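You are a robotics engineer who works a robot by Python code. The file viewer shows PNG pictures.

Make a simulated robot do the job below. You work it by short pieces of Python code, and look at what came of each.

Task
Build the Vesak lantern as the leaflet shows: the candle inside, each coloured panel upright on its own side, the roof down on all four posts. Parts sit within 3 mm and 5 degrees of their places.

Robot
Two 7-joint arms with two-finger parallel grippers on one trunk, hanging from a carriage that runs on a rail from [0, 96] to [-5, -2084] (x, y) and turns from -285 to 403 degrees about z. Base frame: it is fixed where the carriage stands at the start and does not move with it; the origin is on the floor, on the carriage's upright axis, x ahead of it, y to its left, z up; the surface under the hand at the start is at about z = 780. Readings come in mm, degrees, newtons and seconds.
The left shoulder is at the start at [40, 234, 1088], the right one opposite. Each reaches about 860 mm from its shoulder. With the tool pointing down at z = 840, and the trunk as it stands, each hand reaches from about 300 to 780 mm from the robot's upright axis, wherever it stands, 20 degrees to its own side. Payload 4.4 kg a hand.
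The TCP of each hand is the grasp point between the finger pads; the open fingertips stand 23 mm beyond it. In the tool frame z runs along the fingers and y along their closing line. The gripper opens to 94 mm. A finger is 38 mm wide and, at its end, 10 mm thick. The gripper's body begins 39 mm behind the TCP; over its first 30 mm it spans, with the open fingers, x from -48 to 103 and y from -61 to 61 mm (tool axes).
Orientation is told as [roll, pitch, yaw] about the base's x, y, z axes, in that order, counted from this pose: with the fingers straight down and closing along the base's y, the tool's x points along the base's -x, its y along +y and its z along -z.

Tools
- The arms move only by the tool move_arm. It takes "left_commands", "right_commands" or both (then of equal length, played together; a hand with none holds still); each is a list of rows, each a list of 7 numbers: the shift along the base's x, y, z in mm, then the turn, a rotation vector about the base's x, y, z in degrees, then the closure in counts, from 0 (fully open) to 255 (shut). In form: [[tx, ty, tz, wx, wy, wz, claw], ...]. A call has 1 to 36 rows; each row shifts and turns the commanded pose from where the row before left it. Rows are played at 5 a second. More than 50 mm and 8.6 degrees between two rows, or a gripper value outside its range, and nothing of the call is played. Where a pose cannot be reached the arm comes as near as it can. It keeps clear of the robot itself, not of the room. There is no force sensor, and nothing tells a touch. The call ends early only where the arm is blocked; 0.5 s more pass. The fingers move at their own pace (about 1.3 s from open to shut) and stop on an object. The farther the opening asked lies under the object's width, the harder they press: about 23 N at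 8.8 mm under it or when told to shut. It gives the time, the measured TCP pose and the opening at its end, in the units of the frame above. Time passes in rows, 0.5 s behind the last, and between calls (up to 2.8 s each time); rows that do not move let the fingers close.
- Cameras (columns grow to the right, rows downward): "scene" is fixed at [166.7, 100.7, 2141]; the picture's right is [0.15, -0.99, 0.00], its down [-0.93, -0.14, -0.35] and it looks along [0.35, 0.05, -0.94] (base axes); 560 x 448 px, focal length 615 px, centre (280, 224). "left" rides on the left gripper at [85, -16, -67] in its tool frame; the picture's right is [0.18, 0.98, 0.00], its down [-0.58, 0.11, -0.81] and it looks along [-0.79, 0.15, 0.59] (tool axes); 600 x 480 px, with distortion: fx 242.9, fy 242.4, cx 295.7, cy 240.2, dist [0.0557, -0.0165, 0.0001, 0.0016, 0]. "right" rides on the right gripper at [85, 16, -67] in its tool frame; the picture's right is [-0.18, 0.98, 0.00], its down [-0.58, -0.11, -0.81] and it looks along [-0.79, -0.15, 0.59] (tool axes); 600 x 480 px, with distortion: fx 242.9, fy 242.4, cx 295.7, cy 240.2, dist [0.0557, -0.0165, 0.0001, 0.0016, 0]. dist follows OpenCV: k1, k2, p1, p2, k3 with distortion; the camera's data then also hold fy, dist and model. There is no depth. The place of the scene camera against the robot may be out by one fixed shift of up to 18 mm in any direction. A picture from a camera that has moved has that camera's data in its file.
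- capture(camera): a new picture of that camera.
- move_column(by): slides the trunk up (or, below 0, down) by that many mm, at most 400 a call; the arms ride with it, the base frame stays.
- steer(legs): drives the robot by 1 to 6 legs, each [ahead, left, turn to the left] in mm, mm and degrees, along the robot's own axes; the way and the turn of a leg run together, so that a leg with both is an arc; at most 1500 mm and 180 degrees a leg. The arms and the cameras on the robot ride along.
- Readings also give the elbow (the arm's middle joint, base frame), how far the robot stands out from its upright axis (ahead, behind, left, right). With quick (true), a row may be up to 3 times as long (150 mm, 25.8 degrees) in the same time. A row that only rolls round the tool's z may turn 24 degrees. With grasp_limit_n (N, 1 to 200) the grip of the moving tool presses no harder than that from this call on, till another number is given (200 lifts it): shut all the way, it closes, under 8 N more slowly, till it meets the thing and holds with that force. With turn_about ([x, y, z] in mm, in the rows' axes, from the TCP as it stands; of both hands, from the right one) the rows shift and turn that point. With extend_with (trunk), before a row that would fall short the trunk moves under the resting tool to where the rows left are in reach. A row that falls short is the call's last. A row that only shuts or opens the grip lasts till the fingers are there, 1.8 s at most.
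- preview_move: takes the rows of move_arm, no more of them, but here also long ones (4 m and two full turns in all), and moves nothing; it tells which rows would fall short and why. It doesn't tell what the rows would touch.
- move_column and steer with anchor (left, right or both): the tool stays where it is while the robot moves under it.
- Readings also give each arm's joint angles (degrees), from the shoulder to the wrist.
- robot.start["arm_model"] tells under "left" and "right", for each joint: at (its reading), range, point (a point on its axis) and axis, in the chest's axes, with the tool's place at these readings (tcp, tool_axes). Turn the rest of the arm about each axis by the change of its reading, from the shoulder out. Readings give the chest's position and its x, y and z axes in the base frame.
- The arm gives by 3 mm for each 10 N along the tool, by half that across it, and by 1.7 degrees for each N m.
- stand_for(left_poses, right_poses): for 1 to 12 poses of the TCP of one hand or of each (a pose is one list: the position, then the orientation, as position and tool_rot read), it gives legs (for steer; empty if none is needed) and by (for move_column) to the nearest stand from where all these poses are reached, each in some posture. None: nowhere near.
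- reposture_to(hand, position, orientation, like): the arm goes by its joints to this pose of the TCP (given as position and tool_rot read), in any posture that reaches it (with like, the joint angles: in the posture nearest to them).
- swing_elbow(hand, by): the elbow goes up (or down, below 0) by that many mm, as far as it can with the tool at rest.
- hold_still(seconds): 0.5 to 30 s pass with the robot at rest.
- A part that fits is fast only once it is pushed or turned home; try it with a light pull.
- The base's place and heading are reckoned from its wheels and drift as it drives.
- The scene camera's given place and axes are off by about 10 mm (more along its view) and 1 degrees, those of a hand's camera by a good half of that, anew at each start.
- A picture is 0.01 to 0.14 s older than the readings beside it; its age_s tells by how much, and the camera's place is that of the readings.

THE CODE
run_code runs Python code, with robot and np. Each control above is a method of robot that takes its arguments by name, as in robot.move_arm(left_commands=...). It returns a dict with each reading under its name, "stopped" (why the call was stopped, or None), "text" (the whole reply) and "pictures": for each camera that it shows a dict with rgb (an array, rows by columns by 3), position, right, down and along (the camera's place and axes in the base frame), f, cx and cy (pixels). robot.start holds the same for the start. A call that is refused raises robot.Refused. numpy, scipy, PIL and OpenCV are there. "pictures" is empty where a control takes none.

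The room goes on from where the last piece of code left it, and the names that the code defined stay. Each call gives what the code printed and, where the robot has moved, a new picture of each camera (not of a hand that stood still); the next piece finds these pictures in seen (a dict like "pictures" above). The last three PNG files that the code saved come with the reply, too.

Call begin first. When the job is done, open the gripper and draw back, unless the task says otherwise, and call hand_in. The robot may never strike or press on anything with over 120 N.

Request:
begin()

```text
The code runs in /workdir/runs/start0.
t: 0.0
left_position: [402.3, 312.6, 1130.8]
left_tool_rot: [-0.2, 0.1, 0.0]
left_finger_gap: 94.4
left_joint angles: [-16.3, 131.8, 30.4, 116.5, 129.5, -79.7, 40.1]
left_elbow: [136.9, 503.0, 1330.7]
right_position: [627.5, -143.5, 1086.4]
right_tool_rot: [0.1, 0.0, 0.0]
right_finger_gap: 94.6
right_joint angles: [93.6, 20.9, -67.6, 68.3, -95.9, 113.3, -133.2]
right_elbow: [398.3, -342.4, 1119.3]
trunk travel left (down, up): [-225.0, 545.0]
robot x, y, heading: [-4.5, -0.0, 0.2]
stands out: [682.0, 94.0, 588.0, 424.0]
chest position: [-0.8, -0.4, 1088.1]
chest axes: [[1.0, 0.0, 0.0], [0.0, 1.0, 0.0], [0.0, 0.0, 1.0]]
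at 0 s; pictures: scene, right, left
```

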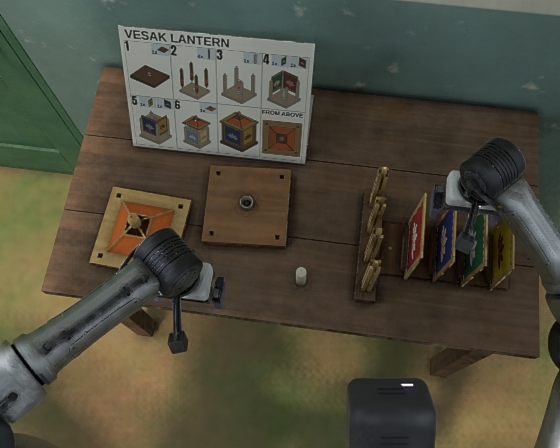

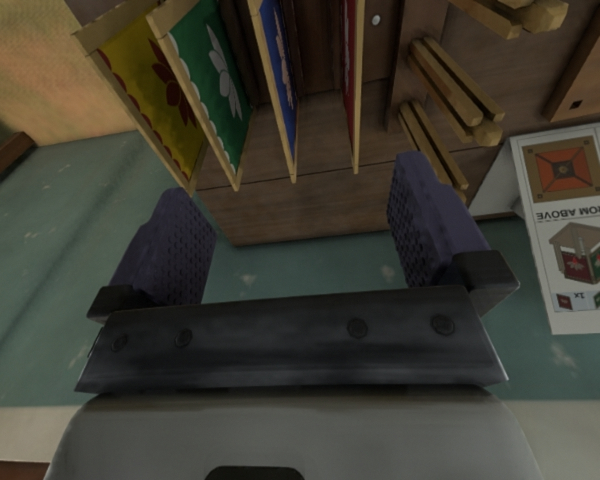

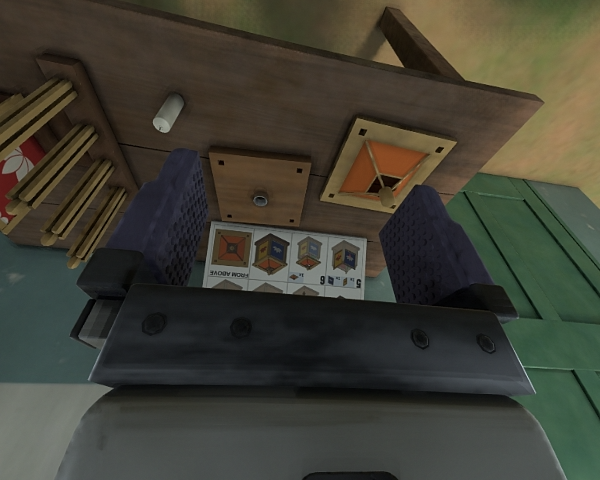

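```python
import pprint
from PIL import Image
s=robot.start
for k,v in s.items():
    if k=='pictures':
        for c,p in v.items():
            print(c,{a:b for a,b in p.items() if a!='rgb'})
    else: print(k,v)
im=Image.fromarray(s['pictures']['scene']['rgb'])
im.crop((110,15,330,175)).resize((1320,960),Image.LANCZOS).save('leaf.png')
im.crop((70,130,540,330)).resize((1880,800),Image.LANCZOS).save('tab.png')
```

```text
stopped None
text t: 0.0
left_position: [402.3, 312.6, 1130.8]
left_tool_rot: [-0.2, 0.1, 0.0]
left_finger_gap: 94.4
left_joint angles: [-16.3, 131.8, 30.4, 116.5, 129.5, -79.7, 40.1]
left_elbow: [136.9, 503.0, 1330.7]
right_position: [627.5, -143.5, 1086.4]
right_tool_rot: [0.1, 0.0, 0.0]
right_finger_gap: 94.6
right_joint angles: [93.6, 20.9, -67.6, 68.3, -95.9, 113.3, -133.2]
right_elbow: [398.3, -342.4, 1119.3]
trunk travel left (down, up): [-225.0, 545.0]
robot x, y, heading: [-4.5, -0.0, 0.2]
stands out: [682.0, 94.0, 588.0, 424.0]
chest position: [-0.8, -0.4, 1088.1]
chest axes: [[1.0, 0.0, 0.0], [0.0, 1.0, 0.0], [0.0, 0.0, 1.0]]
t 0.0
left_position [402.3, 312.6, 1130.8]
left_tool_rot [-0.2, 0.1, 0.0]
left_finger_gap 94.4
left_joint angles [-16.3, 131.8, 30.4, 116.5, 129.5, -79.7, 40.1]
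left_elbow [136.9, 503.0, 1330.7]
right_position [627.5, -143.5, 1086.4]
right_tool_rot [0.1, 0.0, 0.0]
right_finger_gap 94.6
right_joint angles [93.6, 20.9, -67.6, 68.3, -95.9, 113.3, -133.2]
right_elbow [398.3, -342.4, 1119.3]
trunk travel left (down, up) [-225.0, 545.0]
robot x, y, heading [-4.5, -0.0, 0.2]
stands out [682.0, 94.0, 588.0, 424.0]
chest position [-0.8, -0.4, 1088.1]
chest axes [[1.0, 0.0, 0.0], [0.0, 1.0, 0.0], [0.0, 0.0, 1.0]]
scene {'position': array([ 166.7,  100.7, 2141. ]), 'right': array([ 0.1528, -0.9883,  0.    ]), 'down': array([-0.9254, -0.1431, -0.351 ]), 'along': array([ 0.3468,  0.0536, -0.9364]), 'f': 615.4, 'cx': 280.0, 'cy': 224.0, 'age_s': 0.015}
right {'position': array([ 540.9, -127.2, 1153.4]), 'right': array([ 1.832e-01,  9.830e-01, -6.000e-04]), 'down': array([ 0.581 , -0.1078,  0.8067]), 'along': array([ 0.793 , -0.1482, -0.591 ]), 'f': 242.9, 'cx': 295.7, 'cy': 240.2, 'fy': 242.4, 'dist': array([ 0.0557, -0.0165,  0.0001,  0.0016,  0.    ]), 'model': 'radial', 'age_s': 0.02}
left {'position': array([ 317.3,  296.9, 1198.2]), 'right': array([-0.1834,  0.983 , -0.0021]), 'down': array([0.5826, 0.1105, 0.8052]), 'along': array([ 0.7918,  0.1464, -0.5929]), 'f': 242.9, 'cx': 295.7, 'cy': 240.2, 'fy': 242.4, 'dist': array([ 0.0557, -0.0165,  0.0001,  0.0016,  0.    ]), 'model': 'radial', 'age_s': 0.045}
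arm_model {'left': {'at': [-16.35, 131.76, 30.41, 116.5, 129.52, -79.68, 40.14], 'range': [[-66.0, 170.0], [-23.0, 147.0], [-147.0, 147.0], [2.0, 144.0], [-164.0, 164.0], [-115.0, 115.0], [-172.0, 172.0]], 'point': [[40.0, 161.4, 0.0], [40.0, 234.3, 0.0], [61.1, 318.2, 71.8], [139.4, 503.1, 243.1], [236.0, 453.2, 244.1], [402.5, 312.8, 204.7], [402.5, 312.7, 149.7]], 'axis': [[0.0, -1.0, 0.0], [0.9596, 0.0, -0.2814], [-0.1875, -0.7459, -0.6391], [0.3047, 0.5744, -0.7597], [-0.752, 0.6346, 0.1782], [-0.6448, -0.7644, 0.001], [-0.0001, 0.0014, 1.0]], 'slides': [False, False, False, False, False, False, False], 'tcp': [402.5, 312.5, 42.7], 'tool_axes': [[-1.0, 0.0002, -0.0001], [0.0002, 1.0, -0.0014], [0.0001, -0.0014, -1.0]]}, 'right': {'at': [93.59, 20.9, -67.56, 68.27, -95.91, 113.25, -133.19], 'range': [[-66.0, 170.0], [-23.0, 147.0], [-147.0, 147.0], [2.0, 144.0], [-164.0, 164.0], [-115.0, 115.0], [-172.0, 172.0]], 'point': [[40.0, -161.4, 0.0], [40.0, -234.4, 0.0], [144.8, -274.4, 6.6], [398.7, -341.0, 34.5], [487.7, -291.5, 72.6], [626.9, -143.2, 160.0], [626.9, -143.2, 105.0]], 'axis': [[0.0, -1.0, 0.0], [0.0626, 0.0, -0.998], [0.9324, -0.3568, 0.0585], [-0.1938, -0.3566, 0.9139], [0.6287, 0.67, 0.3947], [-0.7292, 0.6843, -0.0002], [0.0001, -0.0001, -1.0]], 'slides': [False, False, False, False, False, False, False], 'tcp': [626.9, -143.3, -2.0], 'tool_axes': [[-1.0, -0.0001, -0.0001], [-0.0001, 1.0, -0.0001], [0.0001, -0.0001, -1.0]]}}
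at 0 s; pictures: leaf.png, tab.png
```

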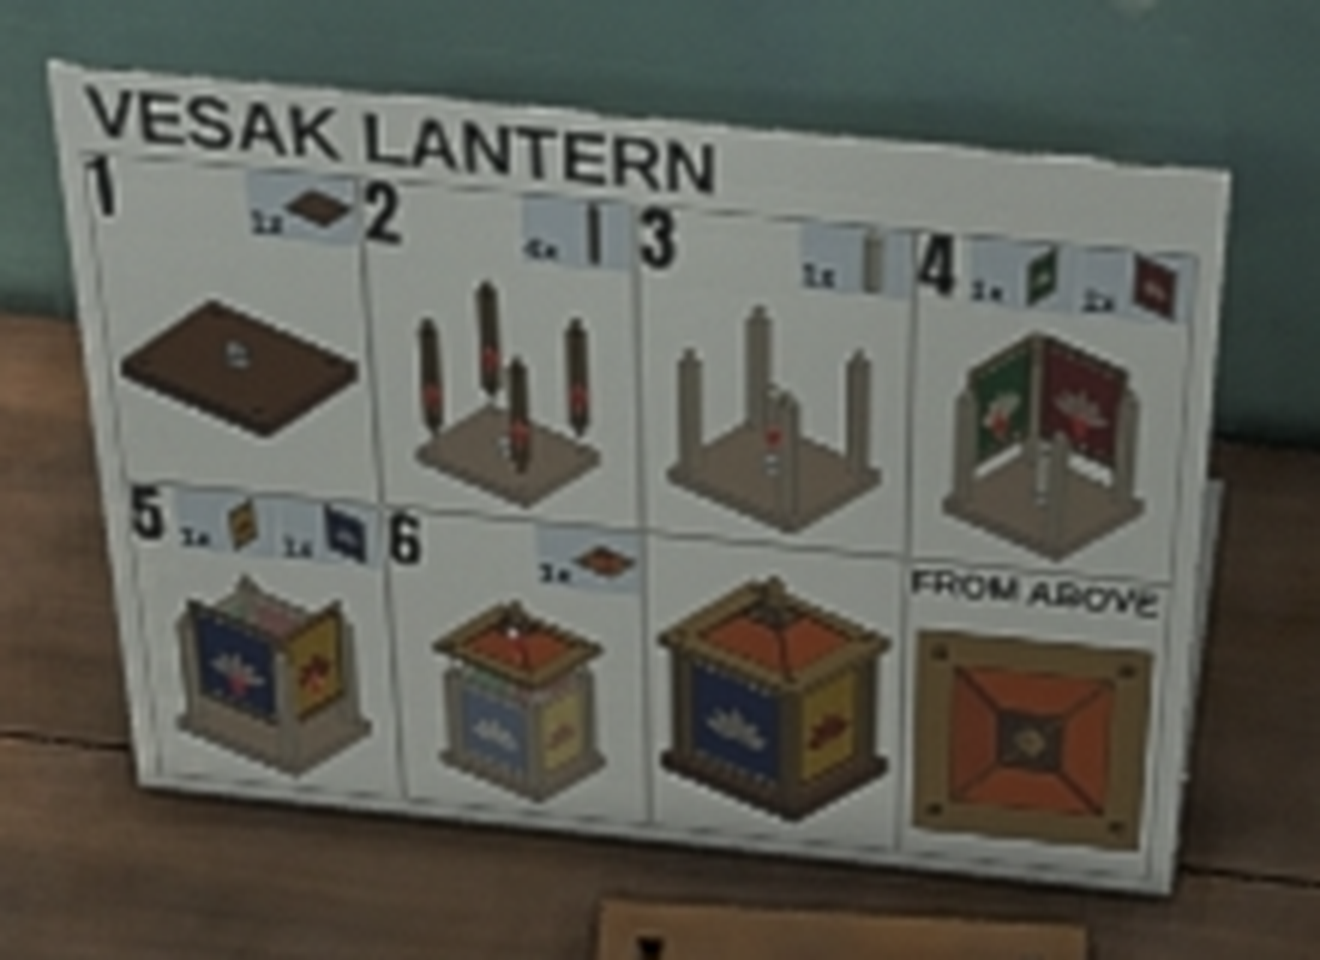

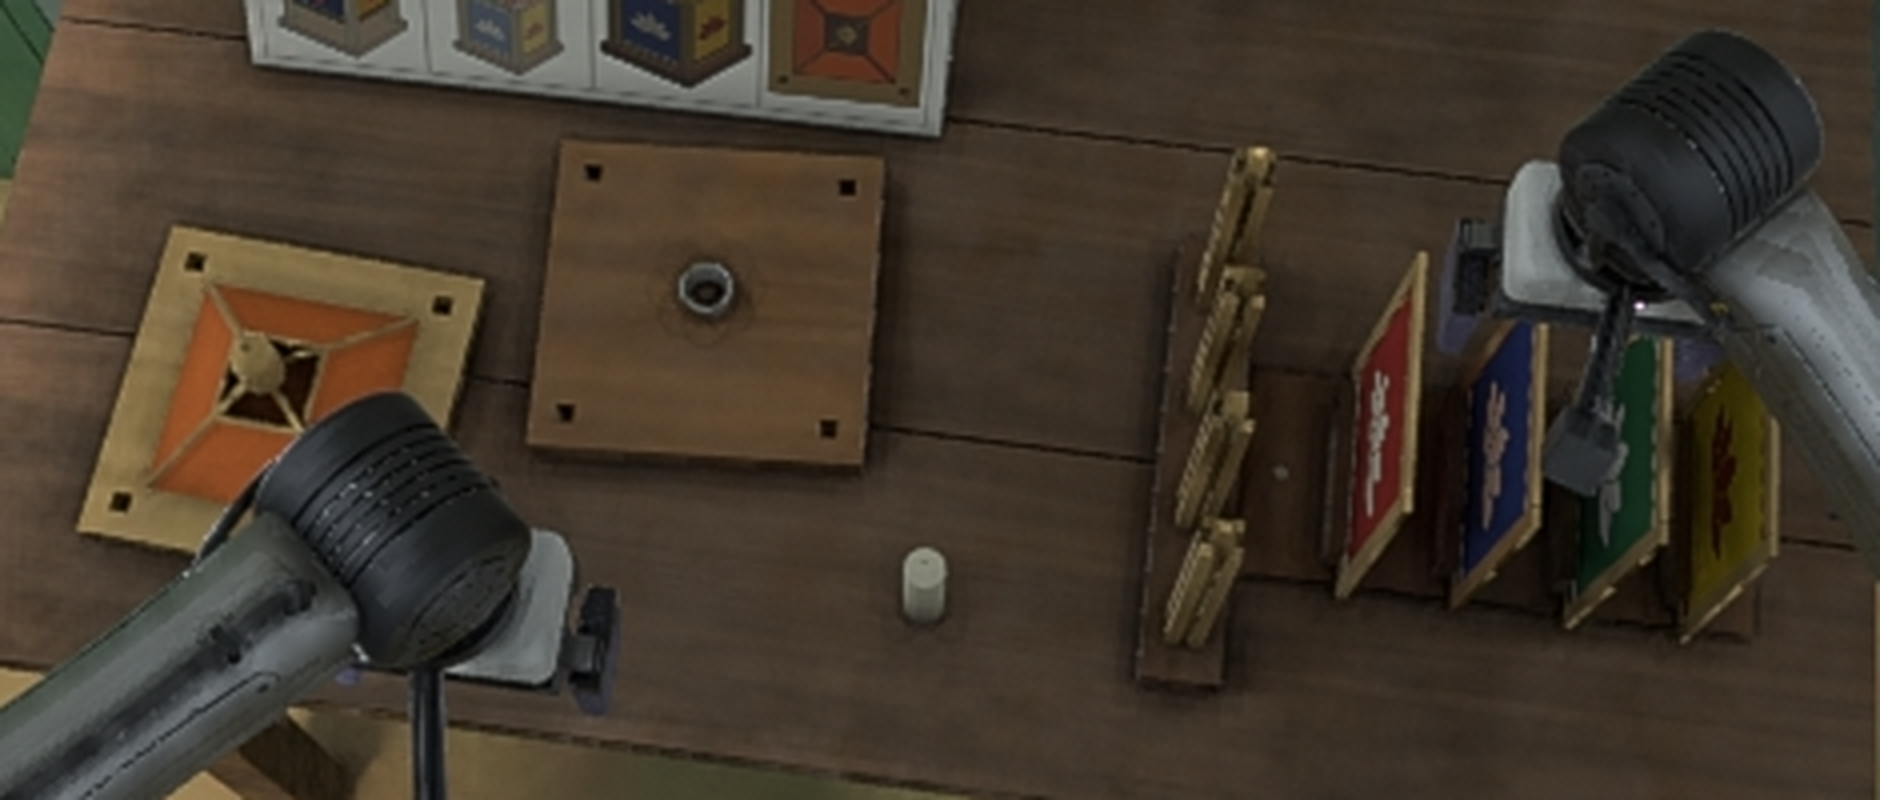

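```python
import cv2, json
from scipy.spatial.transform import Rotation as Rot
np.set_printoptions(precision=2,suppress=True,linewidth=150)
def Kof(p): return np.array([[p['f'],0,p['cx']],[0,p.get('fy',p['f']),p['cy']],[0,0,1.]])
def Rc(p):
    M=np.array([p['right'],p['down'],p['along']],float).T
    U,_,Vt=np.linalg.svd(M); return U@Vt
def ray(p,uv):
    uv=np.array(uv,float).reshape(-1,1,2)
    d=p.get('dist',np.zeros(5))
    n=cv2.undistortPointsIter(uv,Kof(p),np.array(d,float),None,None,(cv2.TERM_CRITERIA_COUNT|cv2.TERM_CRITERIA_EPS,50,1e-9)).reshape(-1,2)
    v=np.c_[n,np.ones(len(n))]@Rc(p).T
    return v/np.linalg.norm(v,axis=1,keepdims=True)
def onz(p,uv,z):
    v=ray(p,uv); o=np.array(p['position'],float)
    return o+v*((z-o[2])/v[:,2])[:,None]
def proj(p,X):
    X=np.array(X,float).reshape(-1,3)
    Xc=(X-p['position'])@Rc(p)
    d=p.get('dist',np.zeros(5))
    uv,_=cv2.projectPoints(Xc,np.zeros(3),np.zeros(3),Kof(p),np.array(d,float))
    return uv.reshape(-1,2)
def tri(obs):
    A=np.zeros((3,3));b=np.zeros(3)
    for p,uv in obs:
        v=ray(p,uv)[0];M=np.eye(3)-np.outer(v,v);A+=M;b+=M@p['position']
    X=np.linalg.solve(A,b)
    return X,[float(np.linalg.norm(proj(p,X)[0]-uv)) for p,uv in obs]
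S0=robot.start['pictures']
sc=S0['scene']
def t2s(u,v): return (70+u/4-0.375,130+v/4-0.375)
print('base',onz(sc,[t2s(563,142),t2s(885,158),t2s(862,464),t2s(528,443)],795))
print('holes',onz(sc,[t2s(593,172),t2s(847,187),t2s(828,428),t2s(565,412)],795))
print('candle bottom',onz(sc,[t2s(924,610)],780))
print('roof',onz(sc,[t2s(173,228),t2s(487,281),t2s(78,528)],790))
print('post rack',onz(sc,[t2s(1140,682),t2s(1222,684),t2s(1178,248)],795))
print('leaflet bottom',onz(sc,[(133,146),(305,164)],780))
print('table',onz(sc,[(43,292),(537,356),(104,66)],780))
for n,X in [('holeA',[(sc,t2s(565,412)),(S0['left'],(299,170))]),('holeB',[(sc,t2s(828,428)),(S0['left'],(220,162))]),('candle top',[(sc,t2s(924,566)),(S0['left'],(161,124))])]:
    print(n,tri(X))
```

```text
base [[790.01 367.74 795.  ]
 [809.22 173.44 795.  ]
 [614.44 157.96 795.  ]
 [597.59 350.72 795.  ]]
holes [[773.1  346.02 795.  ]
 [786.67 193.19 795.  ]
 [633.17 180.72 795.  ]
 [619.56 333.23 795.  ]]
candle bottom [[538.07 110.5  780.  ]]
roof [[700.47 588.92 790.  ]
 [695.47 395.82 790.  ]
 [509.25 596.31 790.  ]]
post rack [[511.36 -14.59 795.  ]
 [517.22 -59.93 795.  ]
 [777.3   -7.74 795.  ]]
leaflet bottom [[819.23 570.4  780.  ]
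 [835.4  142.06 780.  ]]
table [[ 425.92  684.63  780.  ]
 [ 452.12 -423.68  780.  ]
 [1036.29  700.53  780.  ]]
holeA (array([622.74, 347.19, 789.52]), [5.531128470652242, 6.392251877645458])
holeB (array([650.65, 190.62, 761.68]), [4.032725723130604, 5.158797601696328])
candle top (array([560.62, 117.33, 808.15]), [2.6198529324904176, 4.621052517548765])
at 0 s; pictures: none, as the robot has not moved
```

```python
R0=np.diag([-1.,1,-1])
def RT(rpy): return Rot.from_euler('xyz',rpy,degrees=True).as_matrix()@R0
def rpyof(R): return Rot.from_matrix(R@R0.T).as_euler('xyz',degrees=True)
ST={'r':robot.start}
GR={'left':0,'right':0}
def upd(r):
    ST['r']=r; return r
def pose(h):
    r=ST['r']; return np.array(r[h+'_position'],float),RT(r[h+'_tool_rot'])
def rows_to(p0,Ra,p1,Rb,g,step=40,astep=7,nmin=1):
    d=np.array(p1,float)-p0; w=Rot.from_matrix(Rb@Ra.T).as_rotvec(degrees=True)
    n=max(nmin,int(np.ceil(np.linalg.norm(d)/step)),int(np.ceil(np.linalg.norm(w)/astep)))
    return [[*map(float,d/n),*map(float,w/n),g] for _ in range(n)]
def play(h,rows,**kw):
    r=None
    for i in range(0,len(rows),36):
        r=upd(robot.move_arm(**{h+'_commands':rows[i:i+36]},**kw))
        if r['stopped']: print('STOPPED',r['stopped']); break
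    return r
def goto(h,p=None,rpy=None,g=None,step=40,astep=7,R=None,verbose=True,**kw):
    p0,Ra=pose(h)
    if g is not None: GR[h]=g
    p=p0 if p is None else np.array(p,float)
    Rb=R if R is not None else (Ra if rpy is None else RT(rpy))
    r=play(h,rows_to(p0,Ra,p,Rb,GR[h],step,astep),**kw)
    q,Rq=pose(h)
    if verbose: print(h,'at',q,r[h+'_tool_rot'],'err',q-p,'gap',r[h+'_finger_gap'],'t',r['t'])
    return r
def prev(h,wps):
    p0,Ra=pose(h);rows=[]
    for p,rpy in wps:
        Rb=RT(rpy) if np.ndim(rpy)==1 else rpy
        rows+=rows_to(p0,Ra,p,Rb,GR[h],step=4000,astep=170);p0=np.array(p,float);Ra=Rb
    return robot.preview_move(**{h+'_commands':rows})['text']
V={}
def snap(name,cam):
    r=robot.capture(camera=cam)
    p=dict(r['pictures'][cam]); p['cam']=cam
    if cam!='scene':
        rr=r if (cam+'_position') in r else ST['r']
        p['tp']=np.array(rr[cam+'_position'],float);p['tR']=RT(rr[cam+'_tool_rot']);p['gap']=rr[cam+'_finger_gap'];p['q']=rr[cam+'_joint angles']
    V[name]=p; return p
def crop(p,box,k,fn,rot=False,gain=1.0,grid=0,marks=None):
    if isinstance(p,str): p=V[p]
    x0,y0,x1,y1=box
    a=p['rgb'][y0:y1,x0:x1]
    a=cv2.resize(a,None,fx=k,fy=k,interpolation=cv2.INTER_CUBIC)
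    a=np.clip(a.astype(float)*gain,0,255).astype(np.uint8)
    if grid:
        for x in range(-(-x0//grid)*grid,x1,grid):
            X=int((x-x0+.5)*k);cv2.line(a,(X,0),(X,8),(0,255,255),1);cv2.putText(a,str(x),(X-10,20),0,0.4,(0,255,255),1)
        for y in range(-(-y0//grid)*grid,y1,grid):
            Y=int((y-y0+.5)*k);cv2.line(a,(0,Y),(8,Y),(0,255,255),1);cv2.putText(a,str(y),(10,Y+4),0,0.4,(0,255,255),1)
    if marks is not None:
        for u,v in marks:
            cv2.drawMarker(a,(int(round((u-x0+.5)*k-.5)),int(round((v-y0+.5)*k-.5))),(255,0,255),cv2.MARKER_CROSS,9,1)
    if rot: a=a[::-1,::-1]
    if fn: Image.fromarray(np.ascontiguousarray(a)).save(fn)
    return a
print(prev('left',[([750,365,1060],[0,-25,-8])]))
```

```text
left hand would fall short: row 1 (row 1: joint 1, 2 at its end (1 is at the shoulder); short by 13.0 mm and 1.0 degrees; another posture of the arm reaches the last pose; with extend_with the robot looks for a place from which the rows are in reach)
at 0 s; pictures: scene
```

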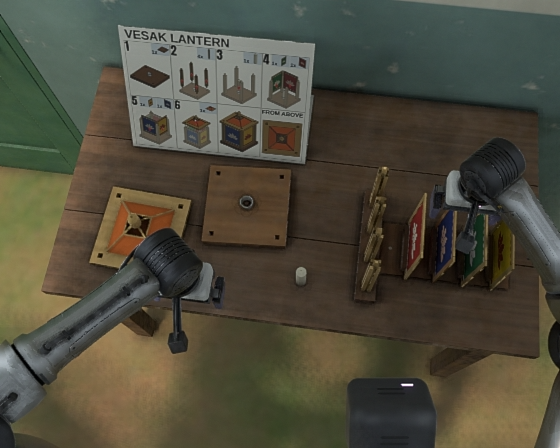

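```python
print(prev('left',[([715,365,1070],[0,-22,-8])]))
goto('left',[715,365,1070],[0,-22,-8])
p=snap('leaf1','left')
print(robot.capture(camera='left').keys())
crop(p,(100,0,500,280),3,'a.png',rot=True,gain=1.3)
```

```text
every row is in reach
left at [ 713.9  364.3 1068.5] [-0.2, -21.6, -8.0] err [-1.1 -0.7 -1.5] gap 94.4 t 2.3
dict_keys(['stopped', 'text', 'taken', 'pictures'])
at 2 s; pictures: scene, left, a.png
```

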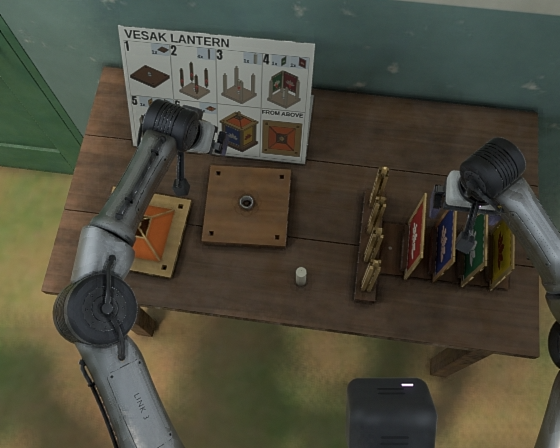

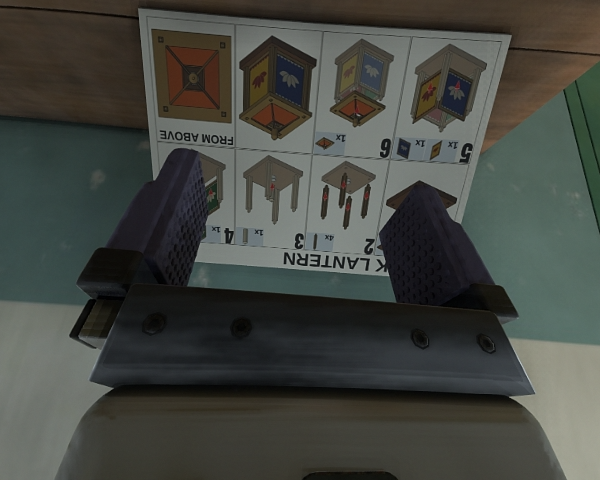

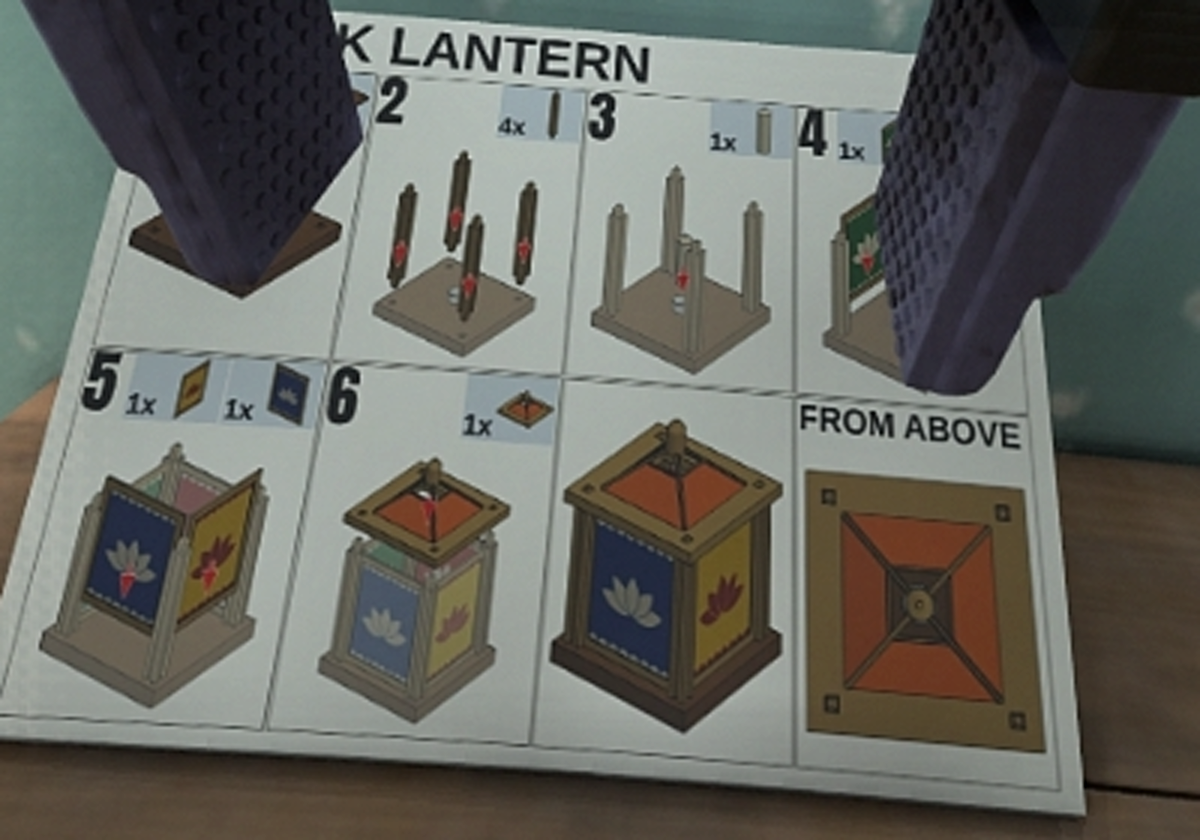

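```python
goto('left',[720,260,1110],[0,-18,-8])
p=snap('leaf2','left')
a=crop(p,(180,0,480,240),4,'a.png',rot=True,gain=1.3)
goto('left',[700,440,1110],[0,-15,-8])
p=snap('leaf3','left')
a=crop(p,(150,0,450,240),4,'b.png',rot=True,gain=1.3)
```

```text
left at [ 715.9  319.9 1087. ] [0.1, -20.9, -8.1] err [ -4.1  59.9 -23. ] gap 94.4 t 3.4
left at [ 699.3  437.2 1110.9] [-0.2, -14.7, -8.2] err [-0.7 -2.8  0.9] gap 94.4 t 4.6
at 5 s; pictures: scene, left, a.png, b.png
```

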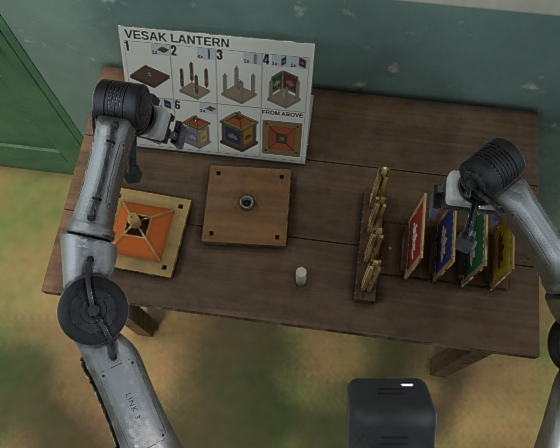

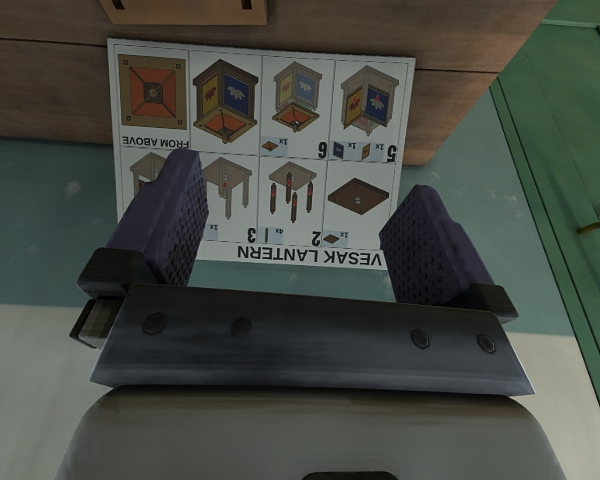

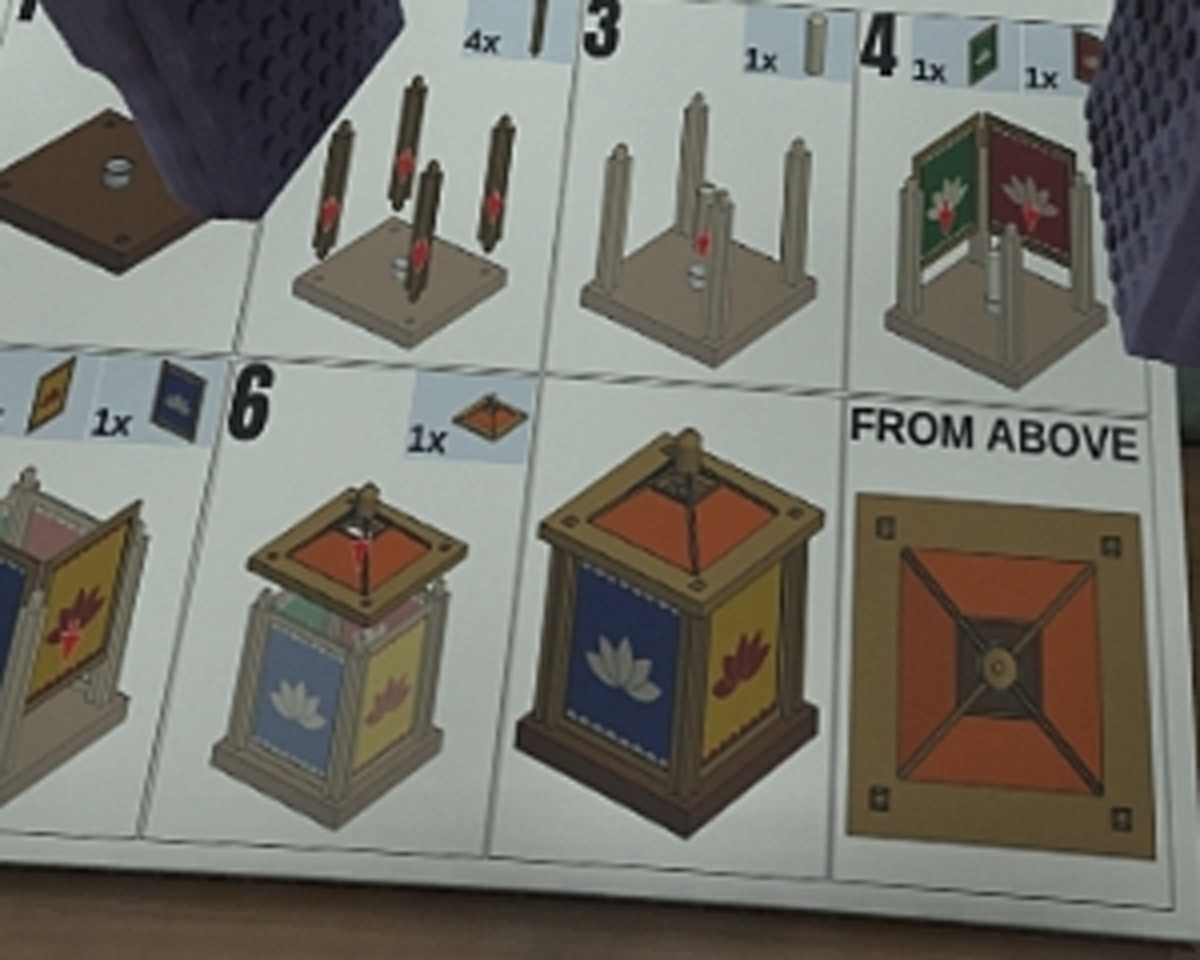

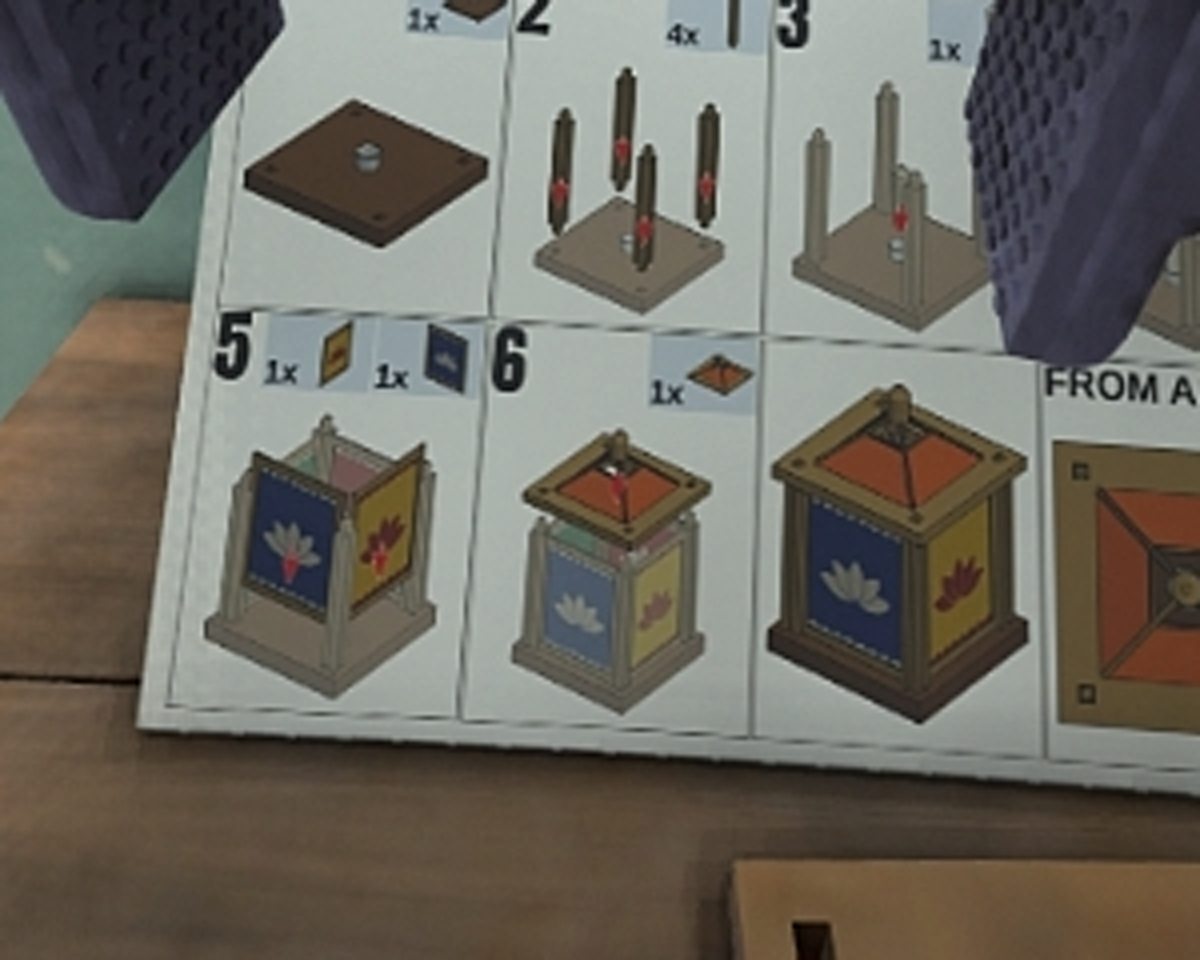

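```python
print(ST['r']['text'])
AM=robot.start['arm_model']
def fk(h,q):
    m=AM[h];T=np.eye(4)
    pts=[]
    for i in range(7):
        a=np.array(m['axis'][i],float);a/=np.linalg.norm(a);pt=np.array(m['point'][i],float)
        pts.append(T[:3,:3]@pt+T[:3,3])
        Rm=Rot.from_rotvec(a*np.radians(q[i]-m['at'][i])).as_matrix()
        Ti=np.eye(4);Ti[:3,:3]=Rm;Ti[:3,3]=pt-Rm@pt
        T=T@Ti
    Rt=np.array(m['tool_axes'],float).T
    return T[:3,:3]@np.array(m['tcp'])+T[:3,3],T[:3,:3]@Rt,np.array(pts)
r=ST['r']
pp,RR,pts=fk('left',r['left_joint angles'])
C=np.array(r['chest axes']).T
print(C@pp+r['chest position'],rpyof(C@RR))
from scipy.optimize import least_squares
def ik(h,p,R,chest,head,q0=None,n=12,seed=0):
    Cm=Rot.from_euler('z',head,degrees=True).as_matrix()
    pc=Cm.T@(np.array(p,float)-chest);Rcs=Cm.T@R
    rg=np.array(AM[h]['range']);mid=rg.mean(1);half=(rg[:,1]-rg[:,0])/2
    def f(q):
        a,b,_=fk(h,q)
        return np.r_[(a-pc),Rot.from_matrix(b@Rcs.T).as_rotvec(degrees=True)*5,1.0*((q-mid)/half)**3]
    rs=np.random.RandomState(seed);out=[]
    st=[q0] if q0 is not None else [mid+half*rs.uniform(-.8,.8,7) for _ in range(n)]
    for s0 in st:
        s=least_squares(f,np.clip(s0,rg[:,0]+.1,rg[:,1]-.1),bounds=(rg[:,0],rg[:,1]),max_nfev=60)
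        e=np.linalg.norm(s.fun[:6])
        if e<1: out.append((np.min(np.minimum(s.x-rg[:,0],rg[:,1]-s.x)),s.x,Cm@fk(h,s.x)[2][3]+chest))
    out.sort(key=lambda t:-t[0]);return out
import time;t=time.time()
for head in (-35,-55):
  for P in ([773,346,1000],[600,495,860],[760,-35,1000],[600,-330,1100],[545,115,830]):
    o=ik('left',P,RT([0,0,0]),np.array([0,0,1088.]),head,n=4)
    print(head,P,[(round(a),b.round().tolist(),c.round().tolist()) for a,b,c in o[:2]])
print(time.time()-t)
```

```text
t: 4.6
left_position: [699.3, 437.2, 1110.9]
left_tool_rot: [-0.2, -14.7, -8.2]
left_finger_gap: 94.4
left_joint angles: [-65.7, 144.0, 66.6, 41.6, 110.7, -84.3, -5.0]
left_elbow: [337.7, 429.2, 1206.0]
right_position: [627.6, -143.5, 1086.4]
right_tool_rot: [0.1, 0.0, 0.0]
right_finger_gap: 94.6
right_joint angles: [93.7, 20.9, -67.5, 68.2, -95.9, 113.3, -133.2]
right_elbow: [398.3, -342.4, 1119.3]
left joints allow a turn about the tool's z of: [160.0, -180.0]
trunk travel left (down, up): [-225.0, 545.0]
robot x, y, heading: [-4.5, -0.0, 0.2]
stands out: [735.0, 94.0, 516.0, 424.0]
chest position: [-0.6, 0.8, 1086.8]
chest axes: [[1.0, 0.0, 0.0001], [0.0, 1.0, 0.0], [-0.0001, 0.0, 1.0]]
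[ 697.74  437.93 1111.58] [ -0.16 -14.76  -8.13]
-35 [773, 346, 1000] [(33, [-33.0, 112.0, 14.0, 61.0, 116.0, -82.0, 13.0], [451.0, 391.0, 1194.0]), (30, [107.0, 23.0, 99.0, 61.0, 69.0, 85.0, 133.0], [529.0, 129.0, 1181.0])]
-35 [600, 495, 860] [(41, [102.0, 34.0, 106.0, 89.0, 79.0, 68.0, 96.0], [539.0, 196.0, 1139.0]), (36, [113.0, 37.0, 111.0, 89.0, 67.0, 57.0, 99.0], [525.0, 223.0, 1188.0])]
-35 [760, -35, 1000] [(23, [103.0, 44.0, -102.0, 63.0, -80.0, 92.0, -128.0], [537.0, 203.0, 1147.0]), (22, [101.0, 45.0, -98.0, 63.0, 97.0, -93.0, 53.0], [538.0, 204.0, 1140.0])]
-35 [600, -330, 1100] [(17, [109.0, 3.0, -103.0, 38.0, -70.0, 98.0, -112.0], [455.0, -43.0, 1204.0]), (14, [107.0, 4.0, -96.0, 38.0, 104.0, -101.0, 69.0], [459.0, -43.0, 1195.0])]
-35 [545, 115, 830] [(21, [63.0, 81.0, -77.0, 123.0, -101.0, 80.0, -103.0], [445.0, 420.0, 1053.0]), (21, [34.0, 78.0, -44.0, 123.0, -104.0, 87.0, -104.0], [435.0, 422.0, 1016.0])]
-55 [773, 346, 1000] [(31, [48.0, 116.0, -65.0, 69.0, 111.0, -83.0, 11.0], [449.0, 378.0, 1190.0]), (15, [-27.0, 132.0, -77.0, 69.0, 20.0, 62.0, 145.0], [522.0, 181.0, 1290.0])]
-55 [600, 495, 860] [(51, [119.0, 63.0, 92.0, 86.0, 74.0, 64.0, 90.0], [572.0, 198.0, 1155.0]), (51, [119.0, 63.0, 92.0, 86.0, 74.0, 64.0, 90.0], [572.0, 198.0, 1155.0])]
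-55 [760, -35, 1000] [(31, [-28.0, 116.0, 13.0, 83.0, 115.0, -77.0, 54.0], [549.0, 208.0, 1223.0]), (31, [-27.0, 116.0, 12.0, 83.0, -64.0, 77.0, -126.0], [549.0, 207.0, 1225.0])]
-55 [600, -330, 1100] [(19, [116.0, 39.0, -108.0, 72.0, -70.0, 96.0, -94.0], [549.0, -10.0, 1218.0]), (19, [116.0, 39.0, -108.0, 72.0, -70.0, 96.0, -94.0], [549.0, -10.0, 1218.0])]
-55 [545, 115, 830] [(12, [-50.0, 54.0, 50.0, 132.0, -111.0, 101.0, -113.0], [392.0, 400.0, 943.0]), (12, [67.0, 113.0, -93.0, 132.0, -101.0, 66.0, -103.0], [447.0, 394.0, 1132.0])]
13.301596641540527
at 5 s; pictures: none, as the robot has not moved
```

```python
def goto(h,p=None,rpy=None,g=None,step=40,astep=7,R=None,verbose=True,**kw):
    p0,Ra=pose(h)
    if g is not None: GR[h]=g
    p=p0 if p is None else np.array(p,float)
    Rb=R if R is not None else (Ra if rpy is None else RT(rpy))
    r=play(h,rows_to(p0,Ra,p,Rb,GR[h],step,astep),**kw)
    q,Rq=pose(h)
    if verbose: print(h,'at',q,r[h+'_tool_rot'],'err',q-p,'gap',r[h+'_finger_gap'],'q',np.round(r[h+'_joint angles']).astype(int).tolist(),'t',r['t'])
    if np.linalg.norm(q-p)>8: print(r['text']); raise RuntimeError('fell short')
    return r
goto('left',[470,380,1130],[0,0,45])
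r=upd(robot.steer(legs=[[0,0,-45]]))
print(r['text'])
```

```text
left at [ 469.1  382.1 1130.3] [0.6, 0.1, 45.4] err [-0.9  2.1  0.3] gap 94.4 q [-38, 121, 54, 100, 116, -96, 80] t 6.7
t: 9.2
left_position: [601.4, -63.0, 1131.1]
left_tool_rot: [0.6, 0.1, 0.0]
left_finger_gap: 94.4
left_joint angles: [-38.3, 121.5, 53.7, 99.9, 115.9, -96.3, 79.6]
left_elbow: [519.0, 245.5, 1249.1]
right_position: [340.7, -545.5, 1085.9]
right_tool_rot: [0.1, 0.0, -45.2]
right_finger_gap: 94.6
right_joint angles: [93.6, 20.9, -67.5, 68.2, -95.9, 113.3, -133.2]
right_elbow: [37.9, -524.0, 1122.1]
trunk travel left (down, up): [-225.0, 545.0]
robot x, y, heading: [-2.2, -0.4, -45.1]
stands out: [682.0, 94.0, 622.0, 423.0]
chest position: [-0.5, 1.1, 1087.3]
chest axes: [[0.7047, -0.7095, -0.0001], [0.7095, 0.7047, 0.0003], [-0.0002, -0.0003, 1.0]]
at 9 s; pictures: scene, right, left
```

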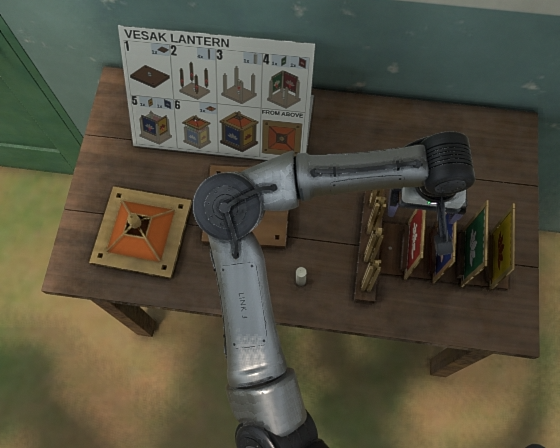

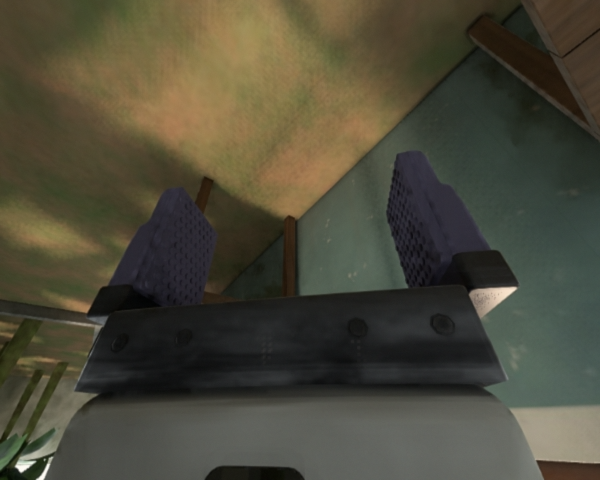

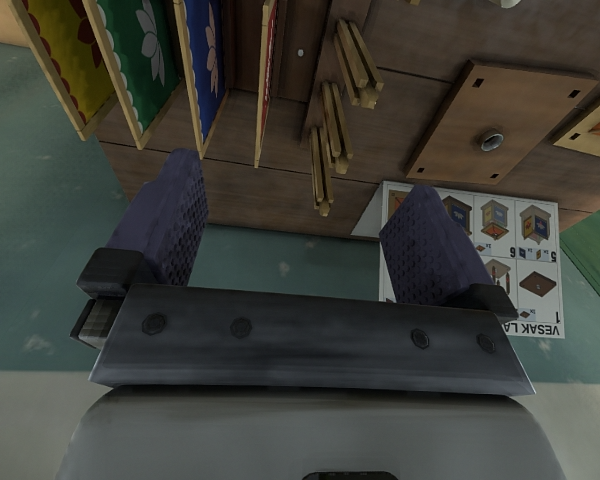

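```python
p=snap('o1','left'); sc=snap('sc1','scene')
crop(p,(240,0,420,230),5,'a.png',grid=20,gain=1.3)
crop(sc,(340,150,530,310),6,'b.png',grid=20,gain=1.3)
print('post far top',tri([(S0['scene'],t2s(1255,155)),(p,(324,212))]))
print('post 2 top',tri([(S0['scene'],t2s(1243,275)),(p,(341,169))]))
print('post 3 top',tri([(S0['scene'],t2s(1232,400)),(p,(367,102))]))
print('red far top',tri([(S0['scene'],t2s(1424,254)),(p,(257,166))]))
```

```text
post far top (array([ 727.15,  -14.19, 1007.18]), [6.8254913005518185, 11.654623806759776])
post 2 top (array([ 653.3 ,  -17.16, 1023.67]), [5.614771990946722, 12.97840365083171])
post 3 top (array([ 585.14,  -21.18, 1041.84]), [2.8313125386589975, 10.37933890670622])
red far top (array([ 701.25, -102.66,  974.68]), [9.02981658289392, 16.133976053752107])
at 9 s; pictures: a.png, b.png
```

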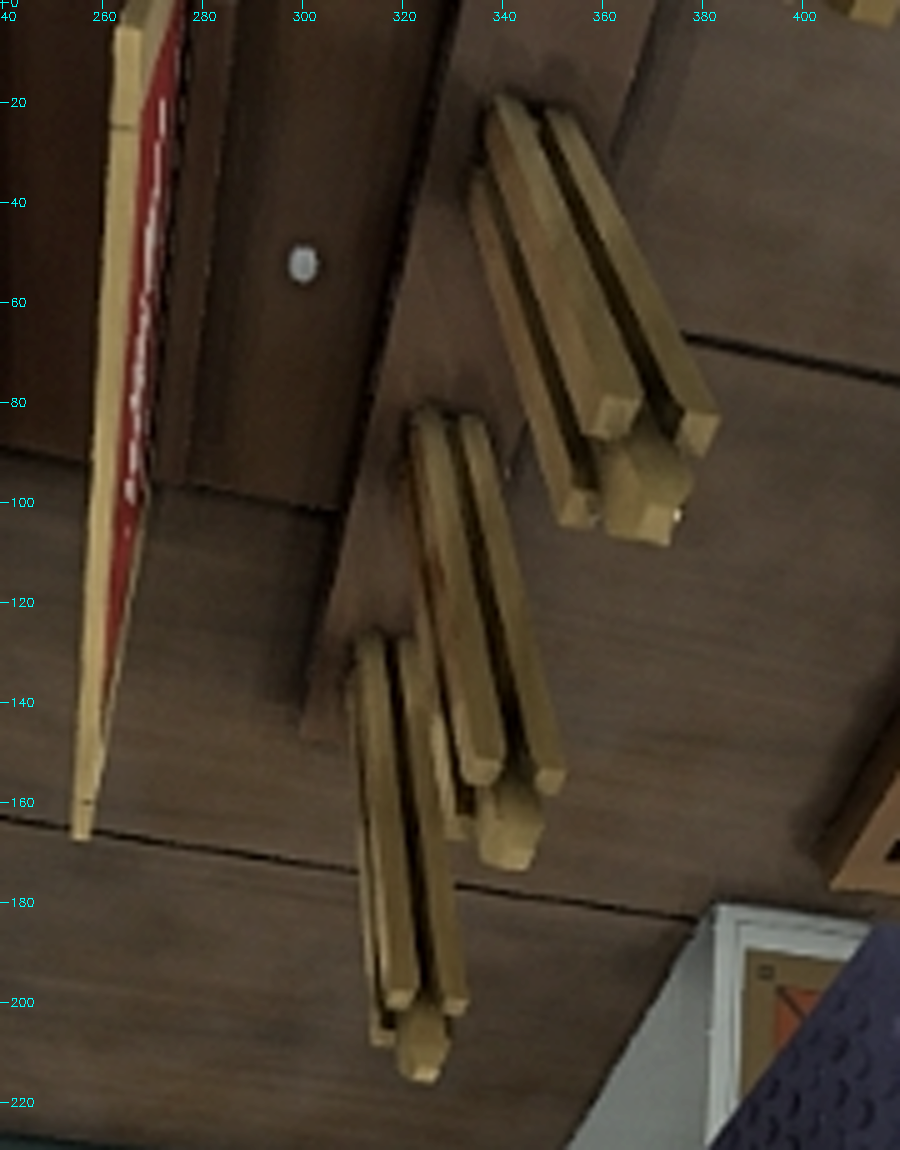

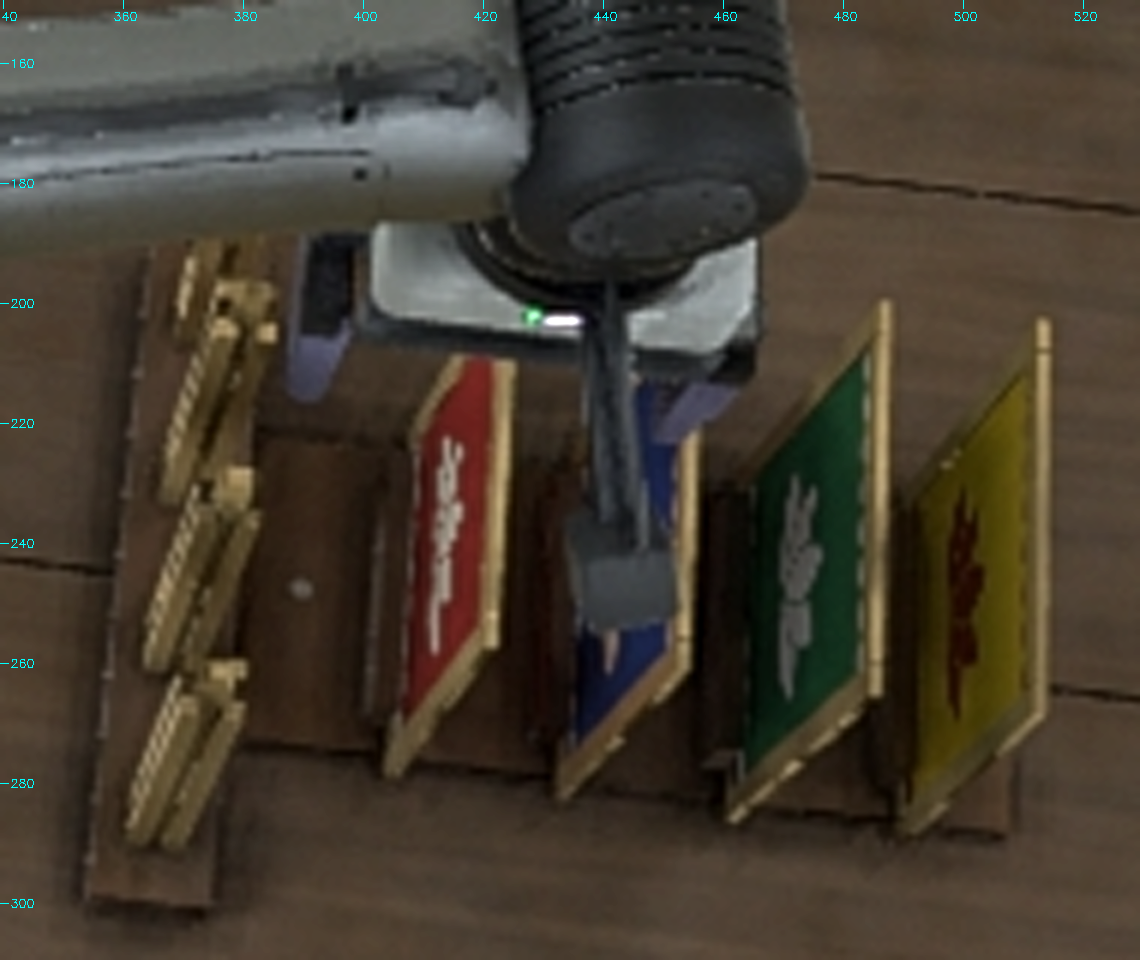

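```python
goto('left',[620,260,1130],[0,10,0])
views=[([620,260,1020],[0,15,0]),([600,260,930],[0,10,0]),([660,260,930],[0,28,0]),([620,200,980],[0,15,35]),([680,180,980],[0,20,70])]
print(prev('left',views))
for i,(P,a) in enumerate(views):
    goto('left',P,a); snap('c%d'%i,'left')
Image.fromarray(np.vstack([np.hstack([V['c%d'%i]['rgb'] for i in (0,1,2)]),np.hstack([V['c%d'%i]['rgb'] for i in (3,4,4)])])).save('a.png')
```

```text
left at [ 621.   260.5 1130. ] [-0.4, 9.8, 0.1] err [1.  0.5 0. ] gap 94.4 q [39, 119, -31, 97, 120, -105, 38] t 11.9
every row is in reach
left at [ 622.   260.3 1018.5] [0.1, 15.3, 0.1] err [ 2.   0.3 -1.5] gap 94.4 q [37, 117, -46, 102, 119, -93, 37] t 13.2
left at [598.9 259.2 931.5] [0.3, 9.9, 0.1] err [-1.1 -0.8  1.5] gap 94.4 q [39, 118, -60, 111, 111, -74, 40] t 14.3
left at [660.4 259.7 929.9] [-0.3, 28.2, -0.2] err [ 0.4 -0.3 -0.1] gap 94.4 q [33, 101, -48, 86, 116, -101, 32] t 15.4
left at [619.4 202.4 980.2] [0.0, 14.9, 34.9] err [-0.6  2.4  0.2] gap 94.4 q [36, 114, -47, 107, 121, -80, 76] t 17.9
left at [680.8 178.  980.8] [0.4, 19.9, 70.0] err [ 0.8 -2.   0.8] gap 94.4 q [31, 108, -41, 96, 124, -74, 105] t 19.6
at 20 s; pictures: scene, left, a.png
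```

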